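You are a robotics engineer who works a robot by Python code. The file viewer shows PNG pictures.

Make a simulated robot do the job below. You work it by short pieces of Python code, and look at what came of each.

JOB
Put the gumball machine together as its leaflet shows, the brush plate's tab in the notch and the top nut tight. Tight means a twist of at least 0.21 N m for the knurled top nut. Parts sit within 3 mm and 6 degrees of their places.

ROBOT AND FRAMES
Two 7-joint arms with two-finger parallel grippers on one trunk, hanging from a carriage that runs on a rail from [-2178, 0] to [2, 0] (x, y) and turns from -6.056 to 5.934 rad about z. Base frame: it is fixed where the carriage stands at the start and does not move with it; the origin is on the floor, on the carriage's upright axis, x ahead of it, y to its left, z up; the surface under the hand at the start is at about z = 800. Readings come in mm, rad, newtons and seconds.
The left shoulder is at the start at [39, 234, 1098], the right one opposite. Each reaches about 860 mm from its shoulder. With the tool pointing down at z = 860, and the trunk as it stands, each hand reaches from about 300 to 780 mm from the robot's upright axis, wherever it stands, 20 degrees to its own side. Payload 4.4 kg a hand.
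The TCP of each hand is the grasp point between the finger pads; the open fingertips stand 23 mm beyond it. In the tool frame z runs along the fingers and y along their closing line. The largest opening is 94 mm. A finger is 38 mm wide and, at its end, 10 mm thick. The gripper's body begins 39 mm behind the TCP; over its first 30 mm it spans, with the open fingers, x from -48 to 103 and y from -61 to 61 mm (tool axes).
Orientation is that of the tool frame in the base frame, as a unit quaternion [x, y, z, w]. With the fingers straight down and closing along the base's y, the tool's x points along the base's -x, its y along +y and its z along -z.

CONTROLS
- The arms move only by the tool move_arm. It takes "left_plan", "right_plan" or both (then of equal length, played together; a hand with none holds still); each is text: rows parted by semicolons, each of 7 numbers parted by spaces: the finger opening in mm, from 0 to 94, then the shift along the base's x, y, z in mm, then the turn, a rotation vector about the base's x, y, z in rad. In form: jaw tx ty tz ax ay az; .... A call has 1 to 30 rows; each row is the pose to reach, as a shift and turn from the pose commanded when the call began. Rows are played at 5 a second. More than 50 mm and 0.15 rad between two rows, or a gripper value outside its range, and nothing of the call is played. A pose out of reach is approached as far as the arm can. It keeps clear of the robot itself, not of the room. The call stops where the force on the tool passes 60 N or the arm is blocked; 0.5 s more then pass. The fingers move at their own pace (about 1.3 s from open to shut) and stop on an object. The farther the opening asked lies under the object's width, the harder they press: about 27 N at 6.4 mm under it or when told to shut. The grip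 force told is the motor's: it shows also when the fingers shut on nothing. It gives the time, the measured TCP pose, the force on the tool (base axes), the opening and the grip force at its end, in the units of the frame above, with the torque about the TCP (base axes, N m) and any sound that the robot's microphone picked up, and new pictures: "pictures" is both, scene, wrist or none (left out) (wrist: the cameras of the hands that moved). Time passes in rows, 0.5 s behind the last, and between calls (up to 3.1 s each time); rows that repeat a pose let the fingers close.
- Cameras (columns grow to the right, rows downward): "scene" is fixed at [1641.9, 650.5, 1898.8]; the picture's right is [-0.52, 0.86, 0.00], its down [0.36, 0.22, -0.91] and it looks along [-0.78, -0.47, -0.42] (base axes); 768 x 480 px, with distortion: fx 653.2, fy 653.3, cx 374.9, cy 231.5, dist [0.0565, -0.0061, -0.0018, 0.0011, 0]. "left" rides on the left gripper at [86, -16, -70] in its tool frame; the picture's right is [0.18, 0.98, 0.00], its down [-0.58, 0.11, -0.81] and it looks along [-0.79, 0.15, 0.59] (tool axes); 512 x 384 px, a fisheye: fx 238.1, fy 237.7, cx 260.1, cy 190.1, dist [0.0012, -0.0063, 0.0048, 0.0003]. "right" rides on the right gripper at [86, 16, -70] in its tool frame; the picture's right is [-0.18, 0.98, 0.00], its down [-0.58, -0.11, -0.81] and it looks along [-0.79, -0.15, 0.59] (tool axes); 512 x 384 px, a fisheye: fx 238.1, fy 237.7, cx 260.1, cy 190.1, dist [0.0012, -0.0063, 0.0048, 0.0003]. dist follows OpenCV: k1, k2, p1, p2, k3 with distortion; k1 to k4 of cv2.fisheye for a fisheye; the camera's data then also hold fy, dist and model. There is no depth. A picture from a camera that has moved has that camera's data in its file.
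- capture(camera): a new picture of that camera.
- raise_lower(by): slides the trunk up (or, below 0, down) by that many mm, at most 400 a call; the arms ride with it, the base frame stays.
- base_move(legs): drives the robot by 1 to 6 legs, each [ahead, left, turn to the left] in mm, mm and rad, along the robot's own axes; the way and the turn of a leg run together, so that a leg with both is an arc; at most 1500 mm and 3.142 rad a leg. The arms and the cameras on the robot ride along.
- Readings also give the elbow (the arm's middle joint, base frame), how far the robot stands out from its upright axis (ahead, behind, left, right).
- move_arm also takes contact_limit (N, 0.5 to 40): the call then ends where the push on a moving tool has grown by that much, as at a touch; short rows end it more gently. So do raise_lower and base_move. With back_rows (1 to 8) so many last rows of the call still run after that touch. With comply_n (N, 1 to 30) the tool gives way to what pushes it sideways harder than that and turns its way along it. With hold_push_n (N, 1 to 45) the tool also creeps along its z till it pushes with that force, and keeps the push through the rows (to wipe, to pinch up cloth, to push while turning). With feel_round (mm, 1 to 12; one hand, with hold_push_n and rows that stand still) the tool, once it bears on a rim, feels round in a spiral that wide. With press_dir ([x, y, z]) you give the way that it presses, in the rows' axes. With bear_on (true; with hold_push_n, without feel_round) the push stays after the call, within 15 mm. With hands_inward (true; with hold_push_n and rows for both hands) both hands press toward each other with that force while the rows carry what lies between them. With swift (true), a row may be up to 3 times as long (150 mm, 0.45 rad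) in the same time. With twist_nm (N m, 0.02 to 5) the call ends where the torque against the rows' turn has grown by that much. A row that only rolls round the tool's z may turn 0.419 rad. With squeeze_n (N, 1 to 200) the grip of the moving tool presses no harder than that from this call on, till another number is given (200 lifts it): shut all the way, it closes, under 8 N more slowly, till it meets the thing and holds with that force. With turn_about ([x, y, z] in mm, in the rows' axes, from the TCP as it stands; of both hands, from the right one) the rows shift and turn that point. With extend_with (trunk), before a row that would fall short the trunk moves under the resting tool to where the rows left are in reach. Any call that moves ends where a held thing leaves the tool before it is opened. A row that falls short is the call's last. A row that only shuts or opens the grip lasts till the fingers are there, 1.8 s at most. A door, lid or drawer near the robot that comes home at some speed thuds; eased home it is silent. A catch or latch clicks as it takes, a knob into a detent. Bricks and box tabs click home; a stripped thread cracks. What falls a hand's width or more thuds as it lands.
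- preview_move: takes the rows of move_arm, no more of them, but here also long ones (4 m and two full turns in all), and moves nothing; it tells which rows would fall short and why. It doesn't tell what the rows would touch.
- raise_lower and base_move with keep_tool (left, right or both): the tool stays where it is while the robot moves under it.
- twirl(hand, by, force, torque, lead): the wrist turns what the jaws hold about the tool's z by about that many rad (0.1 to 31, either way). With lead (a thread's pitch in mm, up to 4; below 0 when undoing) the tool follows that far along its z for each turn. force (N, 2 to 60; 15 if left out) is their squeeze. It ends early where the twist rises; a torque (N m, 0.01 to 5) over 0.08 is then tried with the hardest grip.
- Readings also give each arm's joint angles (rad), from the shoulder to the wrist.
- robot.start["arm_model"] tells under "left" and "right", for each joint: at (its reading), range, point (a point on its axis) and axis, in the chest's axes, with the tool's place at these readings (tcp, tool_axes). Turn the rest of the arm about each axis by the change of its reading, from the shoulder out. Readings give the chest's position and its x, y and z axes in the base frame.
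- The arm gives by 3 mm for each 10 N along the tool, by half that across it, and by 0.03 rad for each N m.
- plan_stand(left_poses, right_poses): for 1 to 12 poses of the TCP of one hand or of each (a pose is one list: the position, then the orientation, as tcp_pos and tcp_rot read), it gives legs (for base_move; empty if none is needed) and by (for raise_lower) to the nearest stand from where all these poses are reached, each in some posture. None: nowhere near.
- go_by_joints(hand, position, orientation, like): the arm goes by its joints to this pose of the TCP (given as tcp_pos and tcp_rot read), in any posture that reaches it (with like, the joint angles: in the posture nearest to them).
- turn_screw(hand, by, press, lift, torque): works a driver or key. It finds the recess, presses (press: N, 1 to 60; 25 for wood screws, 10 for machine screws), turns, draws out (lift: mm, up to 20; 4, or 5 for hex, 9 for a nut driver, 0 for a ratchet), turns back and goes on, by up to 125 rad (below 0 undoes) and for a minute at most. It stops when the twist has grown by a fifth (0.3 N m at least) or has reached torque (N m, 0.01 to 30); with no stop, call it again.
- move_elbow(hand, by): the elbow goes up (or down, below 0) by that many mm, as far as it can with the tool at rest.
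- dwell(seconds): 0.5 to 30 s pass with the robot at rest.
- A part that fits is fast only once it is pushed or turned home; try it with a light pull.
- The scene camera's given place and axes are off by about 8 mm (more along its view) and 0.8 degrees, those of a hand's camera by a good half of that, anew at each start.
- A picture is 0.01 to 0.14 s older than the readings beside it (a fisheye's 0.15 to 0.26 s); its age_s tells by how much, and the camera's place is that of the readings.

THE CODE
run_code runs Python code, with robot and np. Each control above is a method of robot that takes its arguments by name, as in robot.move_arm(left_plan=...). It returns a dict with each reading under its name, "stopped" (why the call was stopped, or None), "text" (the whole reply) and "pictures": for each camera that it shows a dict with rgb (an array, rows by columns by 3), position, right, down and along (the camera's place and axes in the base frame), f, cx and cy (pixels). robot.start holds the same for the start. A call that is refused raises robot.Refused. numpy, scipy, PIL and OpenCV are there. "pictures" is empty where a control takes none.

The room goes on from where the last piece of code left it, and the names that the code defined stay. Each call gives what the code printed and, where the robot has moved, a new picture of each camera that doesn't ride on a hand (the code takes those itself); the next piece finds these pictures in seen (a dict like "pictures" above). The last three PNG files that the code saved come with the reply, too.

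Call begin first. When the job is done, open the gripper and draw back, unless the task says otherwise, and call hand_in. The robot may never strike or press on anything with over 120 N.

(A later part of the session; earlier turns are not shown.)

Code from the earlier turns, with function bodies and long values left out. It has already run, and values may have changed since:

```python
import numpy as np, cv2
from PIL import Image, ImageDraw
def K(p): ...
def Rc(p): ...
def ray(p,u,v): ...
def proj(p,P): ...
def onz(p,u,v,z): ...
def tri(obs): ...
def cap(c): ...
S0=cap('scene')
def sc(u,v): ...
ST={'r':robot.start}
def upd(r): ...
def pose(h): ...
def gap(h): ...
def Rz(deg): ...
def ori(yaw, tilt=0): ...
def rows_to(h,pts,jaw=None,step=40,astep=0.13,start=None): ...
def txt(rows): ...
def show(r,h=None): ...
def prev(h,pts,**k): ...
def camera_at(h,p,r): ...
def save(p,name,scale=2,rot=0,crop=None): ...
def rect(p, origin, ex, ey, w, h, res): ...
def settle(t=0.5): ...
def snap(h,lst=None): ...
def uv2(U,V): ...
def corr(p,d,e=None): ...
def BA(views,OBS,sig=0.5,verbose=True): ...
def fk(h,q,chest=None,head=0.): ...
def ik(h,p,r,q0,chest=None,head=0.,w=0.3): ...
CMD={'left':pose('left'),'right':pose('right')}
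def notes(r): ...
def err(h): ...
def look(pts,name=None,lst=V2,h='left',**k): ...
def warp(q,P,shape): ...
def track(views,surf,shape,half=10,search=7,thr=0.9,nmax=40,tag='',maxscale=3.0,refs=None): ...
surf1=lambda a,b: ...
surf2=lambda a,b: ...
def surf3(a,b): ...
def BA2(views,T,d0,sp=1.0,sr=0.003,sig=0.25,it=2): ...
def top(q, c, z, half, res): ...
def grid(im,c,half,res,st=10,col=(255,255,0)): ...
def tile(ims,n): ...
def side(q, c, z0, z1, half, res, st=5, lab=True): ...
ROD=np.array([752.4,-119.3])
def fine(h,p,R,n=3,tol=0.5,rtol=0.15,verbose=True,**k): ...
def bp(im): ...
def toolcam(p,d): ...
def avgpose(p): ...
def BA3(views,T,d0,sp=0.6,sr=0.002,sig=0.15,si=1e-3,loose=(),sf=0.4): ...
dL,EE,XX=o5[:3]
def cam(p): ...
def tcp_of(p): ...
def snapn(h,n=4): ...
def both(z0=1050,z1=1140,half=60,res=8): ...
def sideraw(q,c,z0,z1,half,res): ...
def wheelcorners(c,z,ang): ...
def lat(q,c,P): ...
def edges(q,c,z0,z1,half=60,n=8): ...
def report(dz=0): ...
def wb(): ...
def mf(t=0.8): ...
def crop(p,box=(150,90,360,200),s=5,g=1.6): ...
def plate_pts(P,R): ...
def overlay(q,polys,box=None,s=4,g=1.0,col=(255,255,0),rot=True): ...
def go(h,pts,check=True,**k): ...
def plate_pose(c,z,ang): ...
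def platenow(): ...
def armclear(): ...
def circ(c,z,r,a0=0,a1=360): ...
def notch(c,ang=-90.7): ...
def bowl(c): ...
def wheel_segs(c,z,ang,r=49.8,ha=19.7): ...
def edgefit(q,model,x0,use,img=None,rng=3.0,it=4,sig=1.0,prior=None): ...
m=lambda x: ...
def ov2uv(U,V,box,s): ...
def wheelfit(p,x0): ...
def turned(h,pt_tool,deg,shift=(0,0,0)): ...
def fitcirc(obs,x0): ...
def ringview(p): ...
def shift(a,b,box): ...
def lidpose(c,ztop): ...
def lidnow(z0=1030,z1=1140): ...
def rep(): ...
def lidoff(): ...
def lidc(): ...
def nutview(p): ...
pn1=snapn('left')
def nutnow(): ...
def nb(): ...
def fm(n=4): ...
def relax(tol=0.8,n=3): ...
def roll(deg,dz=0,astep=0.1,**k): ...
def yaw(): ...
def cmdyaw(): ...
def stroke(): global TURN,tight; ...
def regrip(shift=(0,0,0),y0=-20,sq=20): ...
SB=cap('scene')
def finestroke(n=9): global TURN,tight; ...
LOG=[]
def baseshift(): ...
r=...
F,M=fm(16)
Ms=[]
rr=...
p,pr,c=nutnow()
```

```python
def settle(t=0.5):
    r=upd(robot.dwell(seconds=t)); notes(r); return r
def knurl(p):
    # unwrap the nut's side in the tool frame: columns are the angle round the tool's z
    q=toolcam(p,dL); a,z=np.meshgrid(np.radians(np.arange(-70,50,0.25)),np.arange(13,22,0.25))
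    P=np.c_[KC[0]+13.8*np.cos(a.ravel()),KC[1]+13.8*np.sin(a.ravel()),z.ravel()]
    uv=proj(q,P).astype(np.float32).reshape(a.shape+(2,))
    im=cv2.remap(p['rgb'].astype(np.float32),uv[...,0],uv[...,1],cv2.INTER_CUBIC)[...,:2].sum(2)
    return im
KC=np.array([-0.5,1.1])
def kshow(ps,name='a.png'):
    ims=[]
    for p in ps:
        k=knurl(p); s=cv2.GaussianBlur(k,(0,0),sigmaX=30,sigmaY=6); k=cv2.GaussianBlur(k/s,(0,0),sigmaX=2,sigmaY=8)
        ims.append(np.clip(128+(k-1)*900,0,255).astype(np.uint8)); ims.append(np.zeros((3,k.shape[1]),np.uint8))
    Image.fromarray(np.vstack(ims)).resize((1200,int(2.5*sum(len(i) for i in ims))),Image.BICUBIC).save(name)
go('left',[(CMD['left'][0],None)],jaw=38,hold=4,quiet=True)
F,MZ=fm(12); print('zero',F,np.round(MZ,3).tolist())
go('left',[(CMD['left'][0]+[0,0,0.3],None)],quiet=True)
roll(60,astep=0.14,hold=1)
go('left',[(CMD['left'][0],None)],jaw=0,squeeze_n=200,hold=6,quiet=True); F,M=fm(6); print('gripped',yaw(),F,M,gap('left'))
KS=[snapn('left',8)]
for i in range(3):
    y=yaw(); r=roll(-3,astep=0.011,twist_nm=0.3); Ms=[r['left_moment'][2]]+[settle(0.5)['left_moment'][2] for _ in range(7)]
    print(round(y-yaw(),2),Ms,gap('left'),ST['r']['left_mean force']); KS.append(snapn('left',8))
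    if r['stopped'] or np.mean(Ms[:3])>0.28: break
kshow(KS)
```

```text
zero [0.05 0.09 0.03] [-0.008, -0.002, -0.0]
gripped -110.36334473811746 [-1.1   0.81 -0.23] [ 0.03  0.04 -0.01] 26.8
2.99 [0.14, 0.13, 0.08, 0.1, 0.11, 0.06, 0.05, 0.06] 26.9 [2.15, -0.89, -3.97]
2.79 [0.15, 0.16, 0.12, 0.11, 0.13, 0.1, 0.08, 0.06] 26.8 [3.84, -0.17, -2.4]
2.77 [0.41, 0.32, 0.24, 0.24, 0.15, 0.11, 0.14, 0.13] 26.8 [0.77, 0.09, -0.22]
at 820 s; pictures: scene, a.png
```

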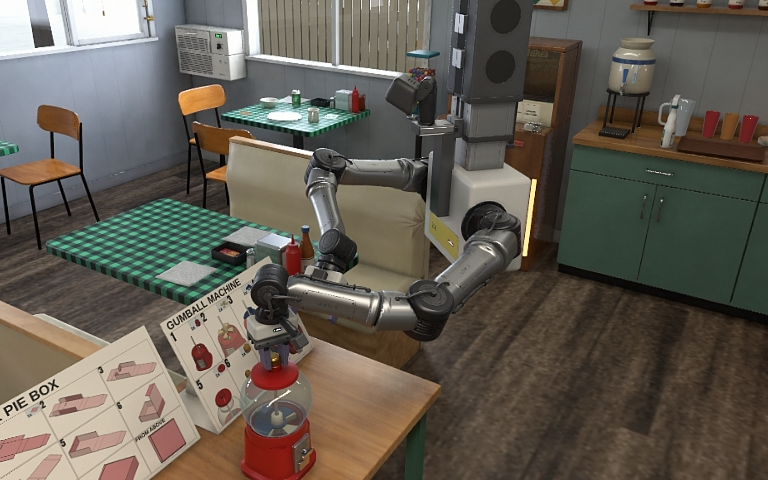

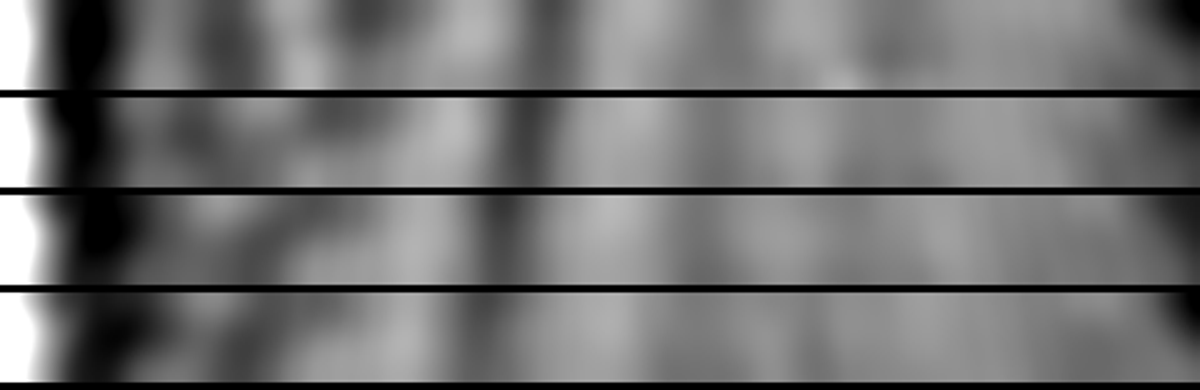

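```python
go('left',[(CMD['left'][0],None)],jaw=60,hold=5)
r=go('left',[(CMD['left'][0]+[0,0,50],None)],step=6,contact_limit=3); assert not r['stopped']
go('right',[([520,-230,1150],ori(5,40)),([430,-400,1220],ori(-10,20))],hold=1)
VF=[]
look([([740,-20,1150],ori(-90,10)),([750,20,1060],ori(-90,20))],'a',lst=VF,jaw=94)
look([([640,10,1080],ori(-50,20)),([600,-120,1080],ori(0,15))],'b',lst=VF)
q=cam(VF[1])
Image.fromarray(np.hstack([grid(top(q,ROD,916,75,4.5),ROD,75,4.5),side(cam(VF[0]),ROD,800,1100,90,2.25,10)])).save('c.png')
```

```text
left pos [ 751.  -119.8 1094.4] rot [0.864, 0.504, -0.002, 0.002] F [0.9, 0.1, 0.3] M [-0.01, 0.02, 0.01] gap 59.7 grip 0.1
  t 822.3 stopped None {}
left pos [ 752.1 -120.  1143.5] rot [0.864, 0.504, -0.002, 0.002] F [-0.4, 0.4, -0.3] M [-0.01, -0.02, -0.02] gap 59.7 grip 0.1
  t 824.8 stopped None {}
right pos [ 429.6 -398.3 1215.6] rot [0.09, 0.981, -0.018, 0.172] F [0.4, 0.4, 0.0] M [-0.02, -0.01, -0.03] gap 94.0 grip 0.0
  t 827.2 stopped None {}
0 [ 751.2   17.3 1059.5] meas-cmd [ 1.2 -2.7 -0.5] [-0.11 -0.09 -0.07] chest z 1216.8 elbow [524.3, 302.0, 1167.2]
1 [ 602.3 -118.7 1081.9] meas-cmd [2.3 1.3 1.9] [-0.07 -0.17 -0.36] chest z 1216.6 elbow [551.8, 197.2, 1156.2]
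at 834 s; pictures: scene, a.png, b.png, c.png
```

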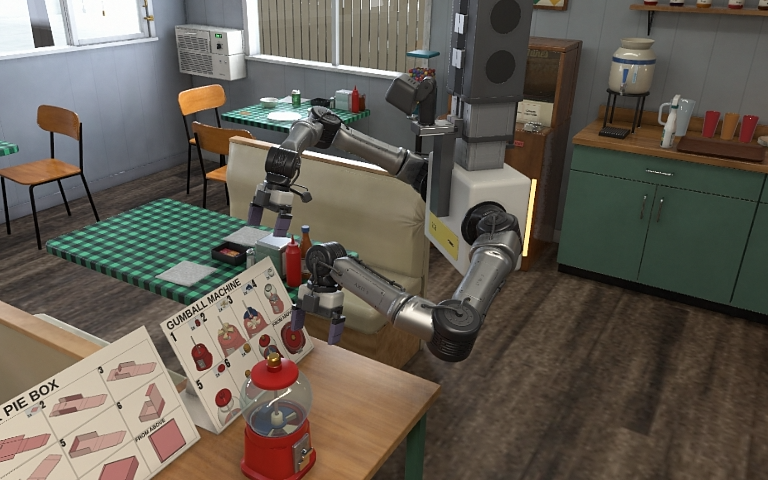

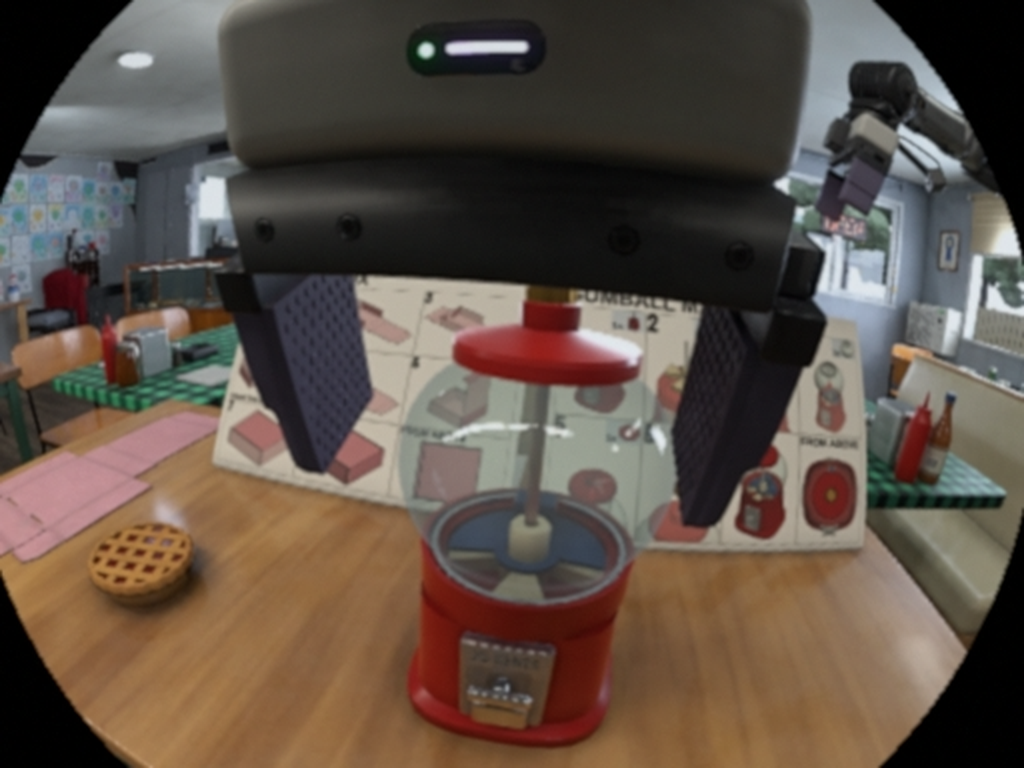

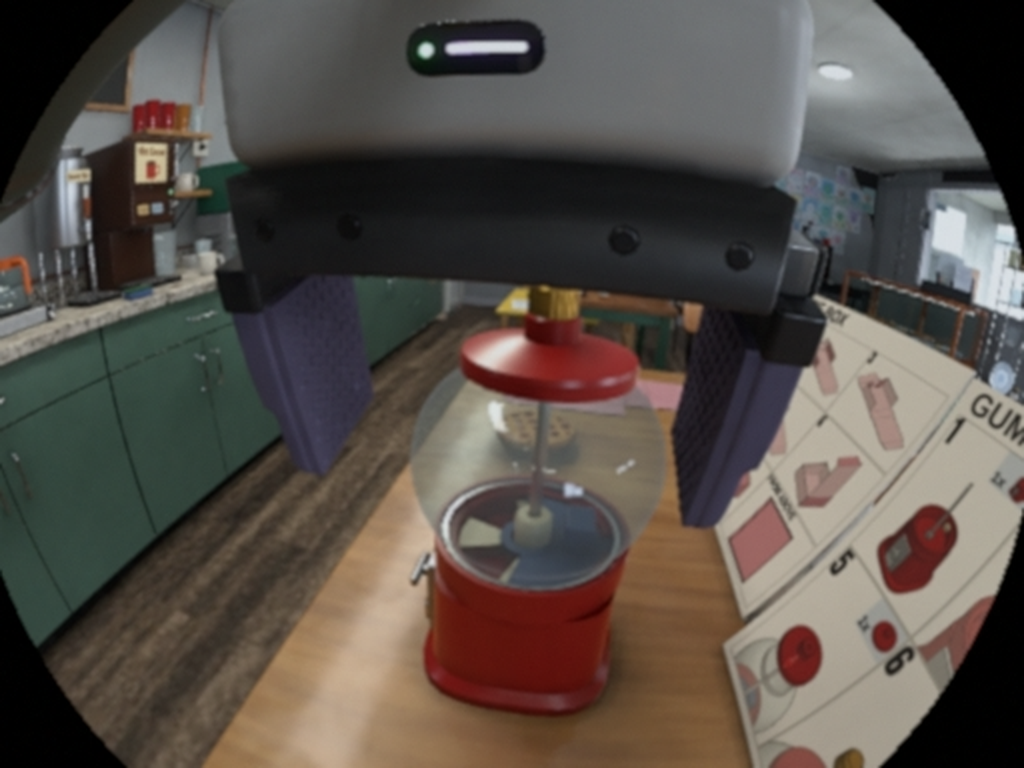

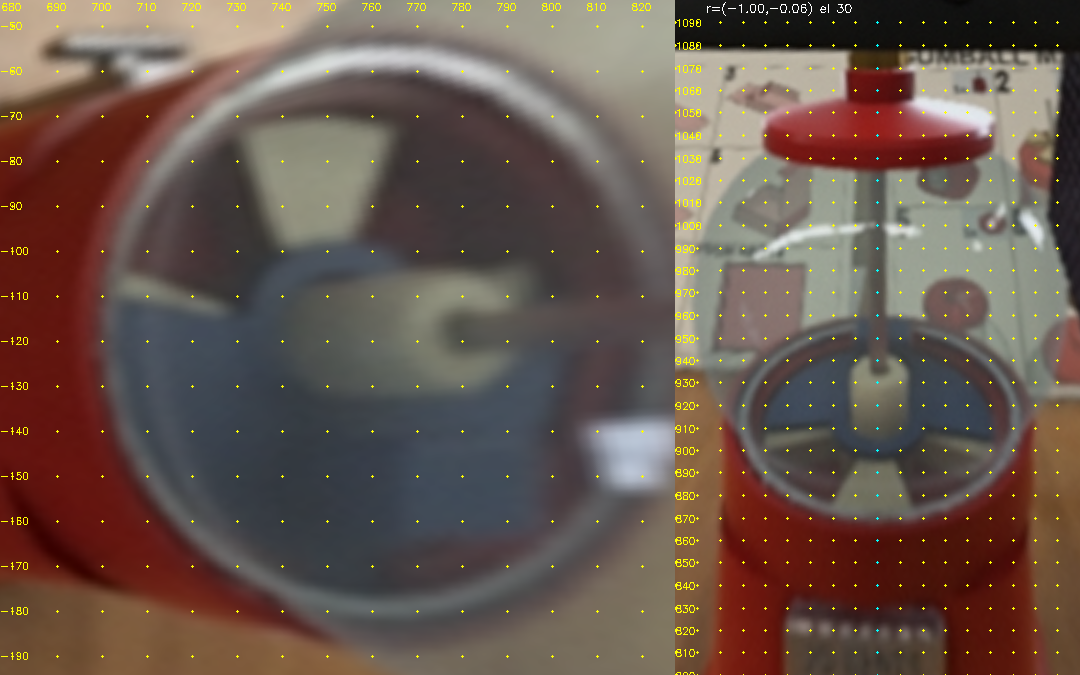

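```python
go('left',[([540,-60,1150],ori(-30,5)),([520,0,1180],ori(-40,0))],hold=2); settle(); show(ST['r'])
s=cap('scene')
print('base',shift(S0,s,(285,445,320,478)),'leaflet',shift(S0,s,(170,300,235,400)),'pie leaflet',shift(S0,s,(40,380,160,470)))
Image.fromarray(np.hstack([np.array(Image.fromarray(x['rgb']).crop((150,250,450,480)).resize((750,575),Image.LANCZOS)) for x in (S0,s)])).save('a.png')
```

```text
left pos [ 520.1    1.  1178.4] rot [0.345, 0.939, 0.0, 0.002] F [1.0, -0.6, 0.4] M [0.04, 0.04, -0.02] gap 93.7 grip 0.1
  t 836.0 stopped None {}
left pos [ 520.4    1.  1178.1] rot [0.344, 0.939, 0.0, 0.001] F [0.3, -0.1, 0.2] M [0.01, -0.01, -0.04] gap 93.7 grip 0.0
right pos [ 429.7 -398.  1215.4] rot [0.089, 0.981, -0.018, 0.173] F [-0.3, 0.1, -0.9] M [0.0, -0.04, -0.03] gap 94.0 grip 0.0
  t 836.5 stopped None {}
base (array([0.01, 0.12], dtype=float32), 0.991) leaflet (array([ 0.  , -0.03], dtype=float32), 0.999) pie leaflet (array([-0.01, -0.  ], dtype=float32), 1.0)
at 837 s; pictures: scene, a.png
```

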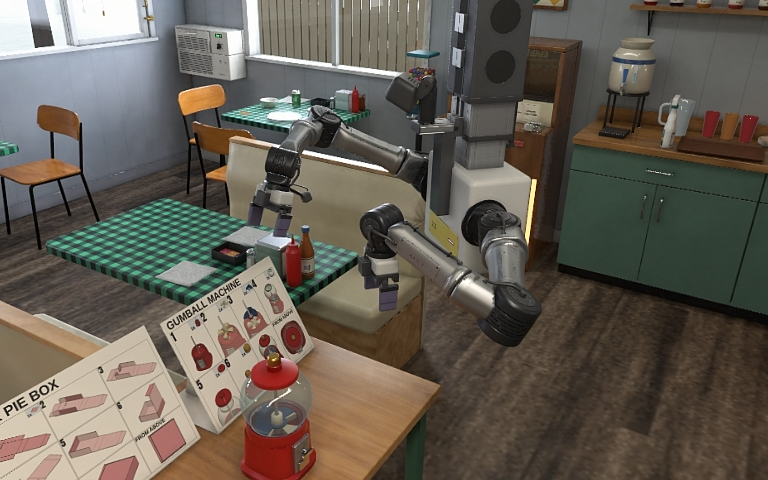

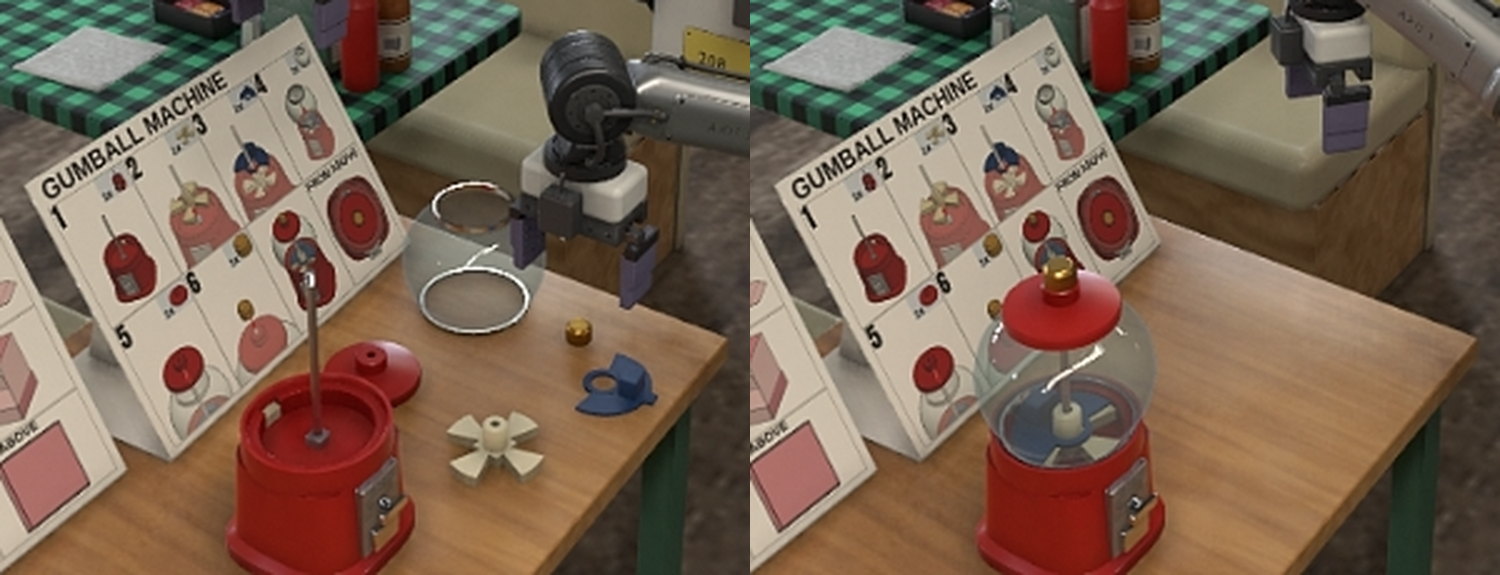

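Request:
hand_in()

```text
Handed in.
```

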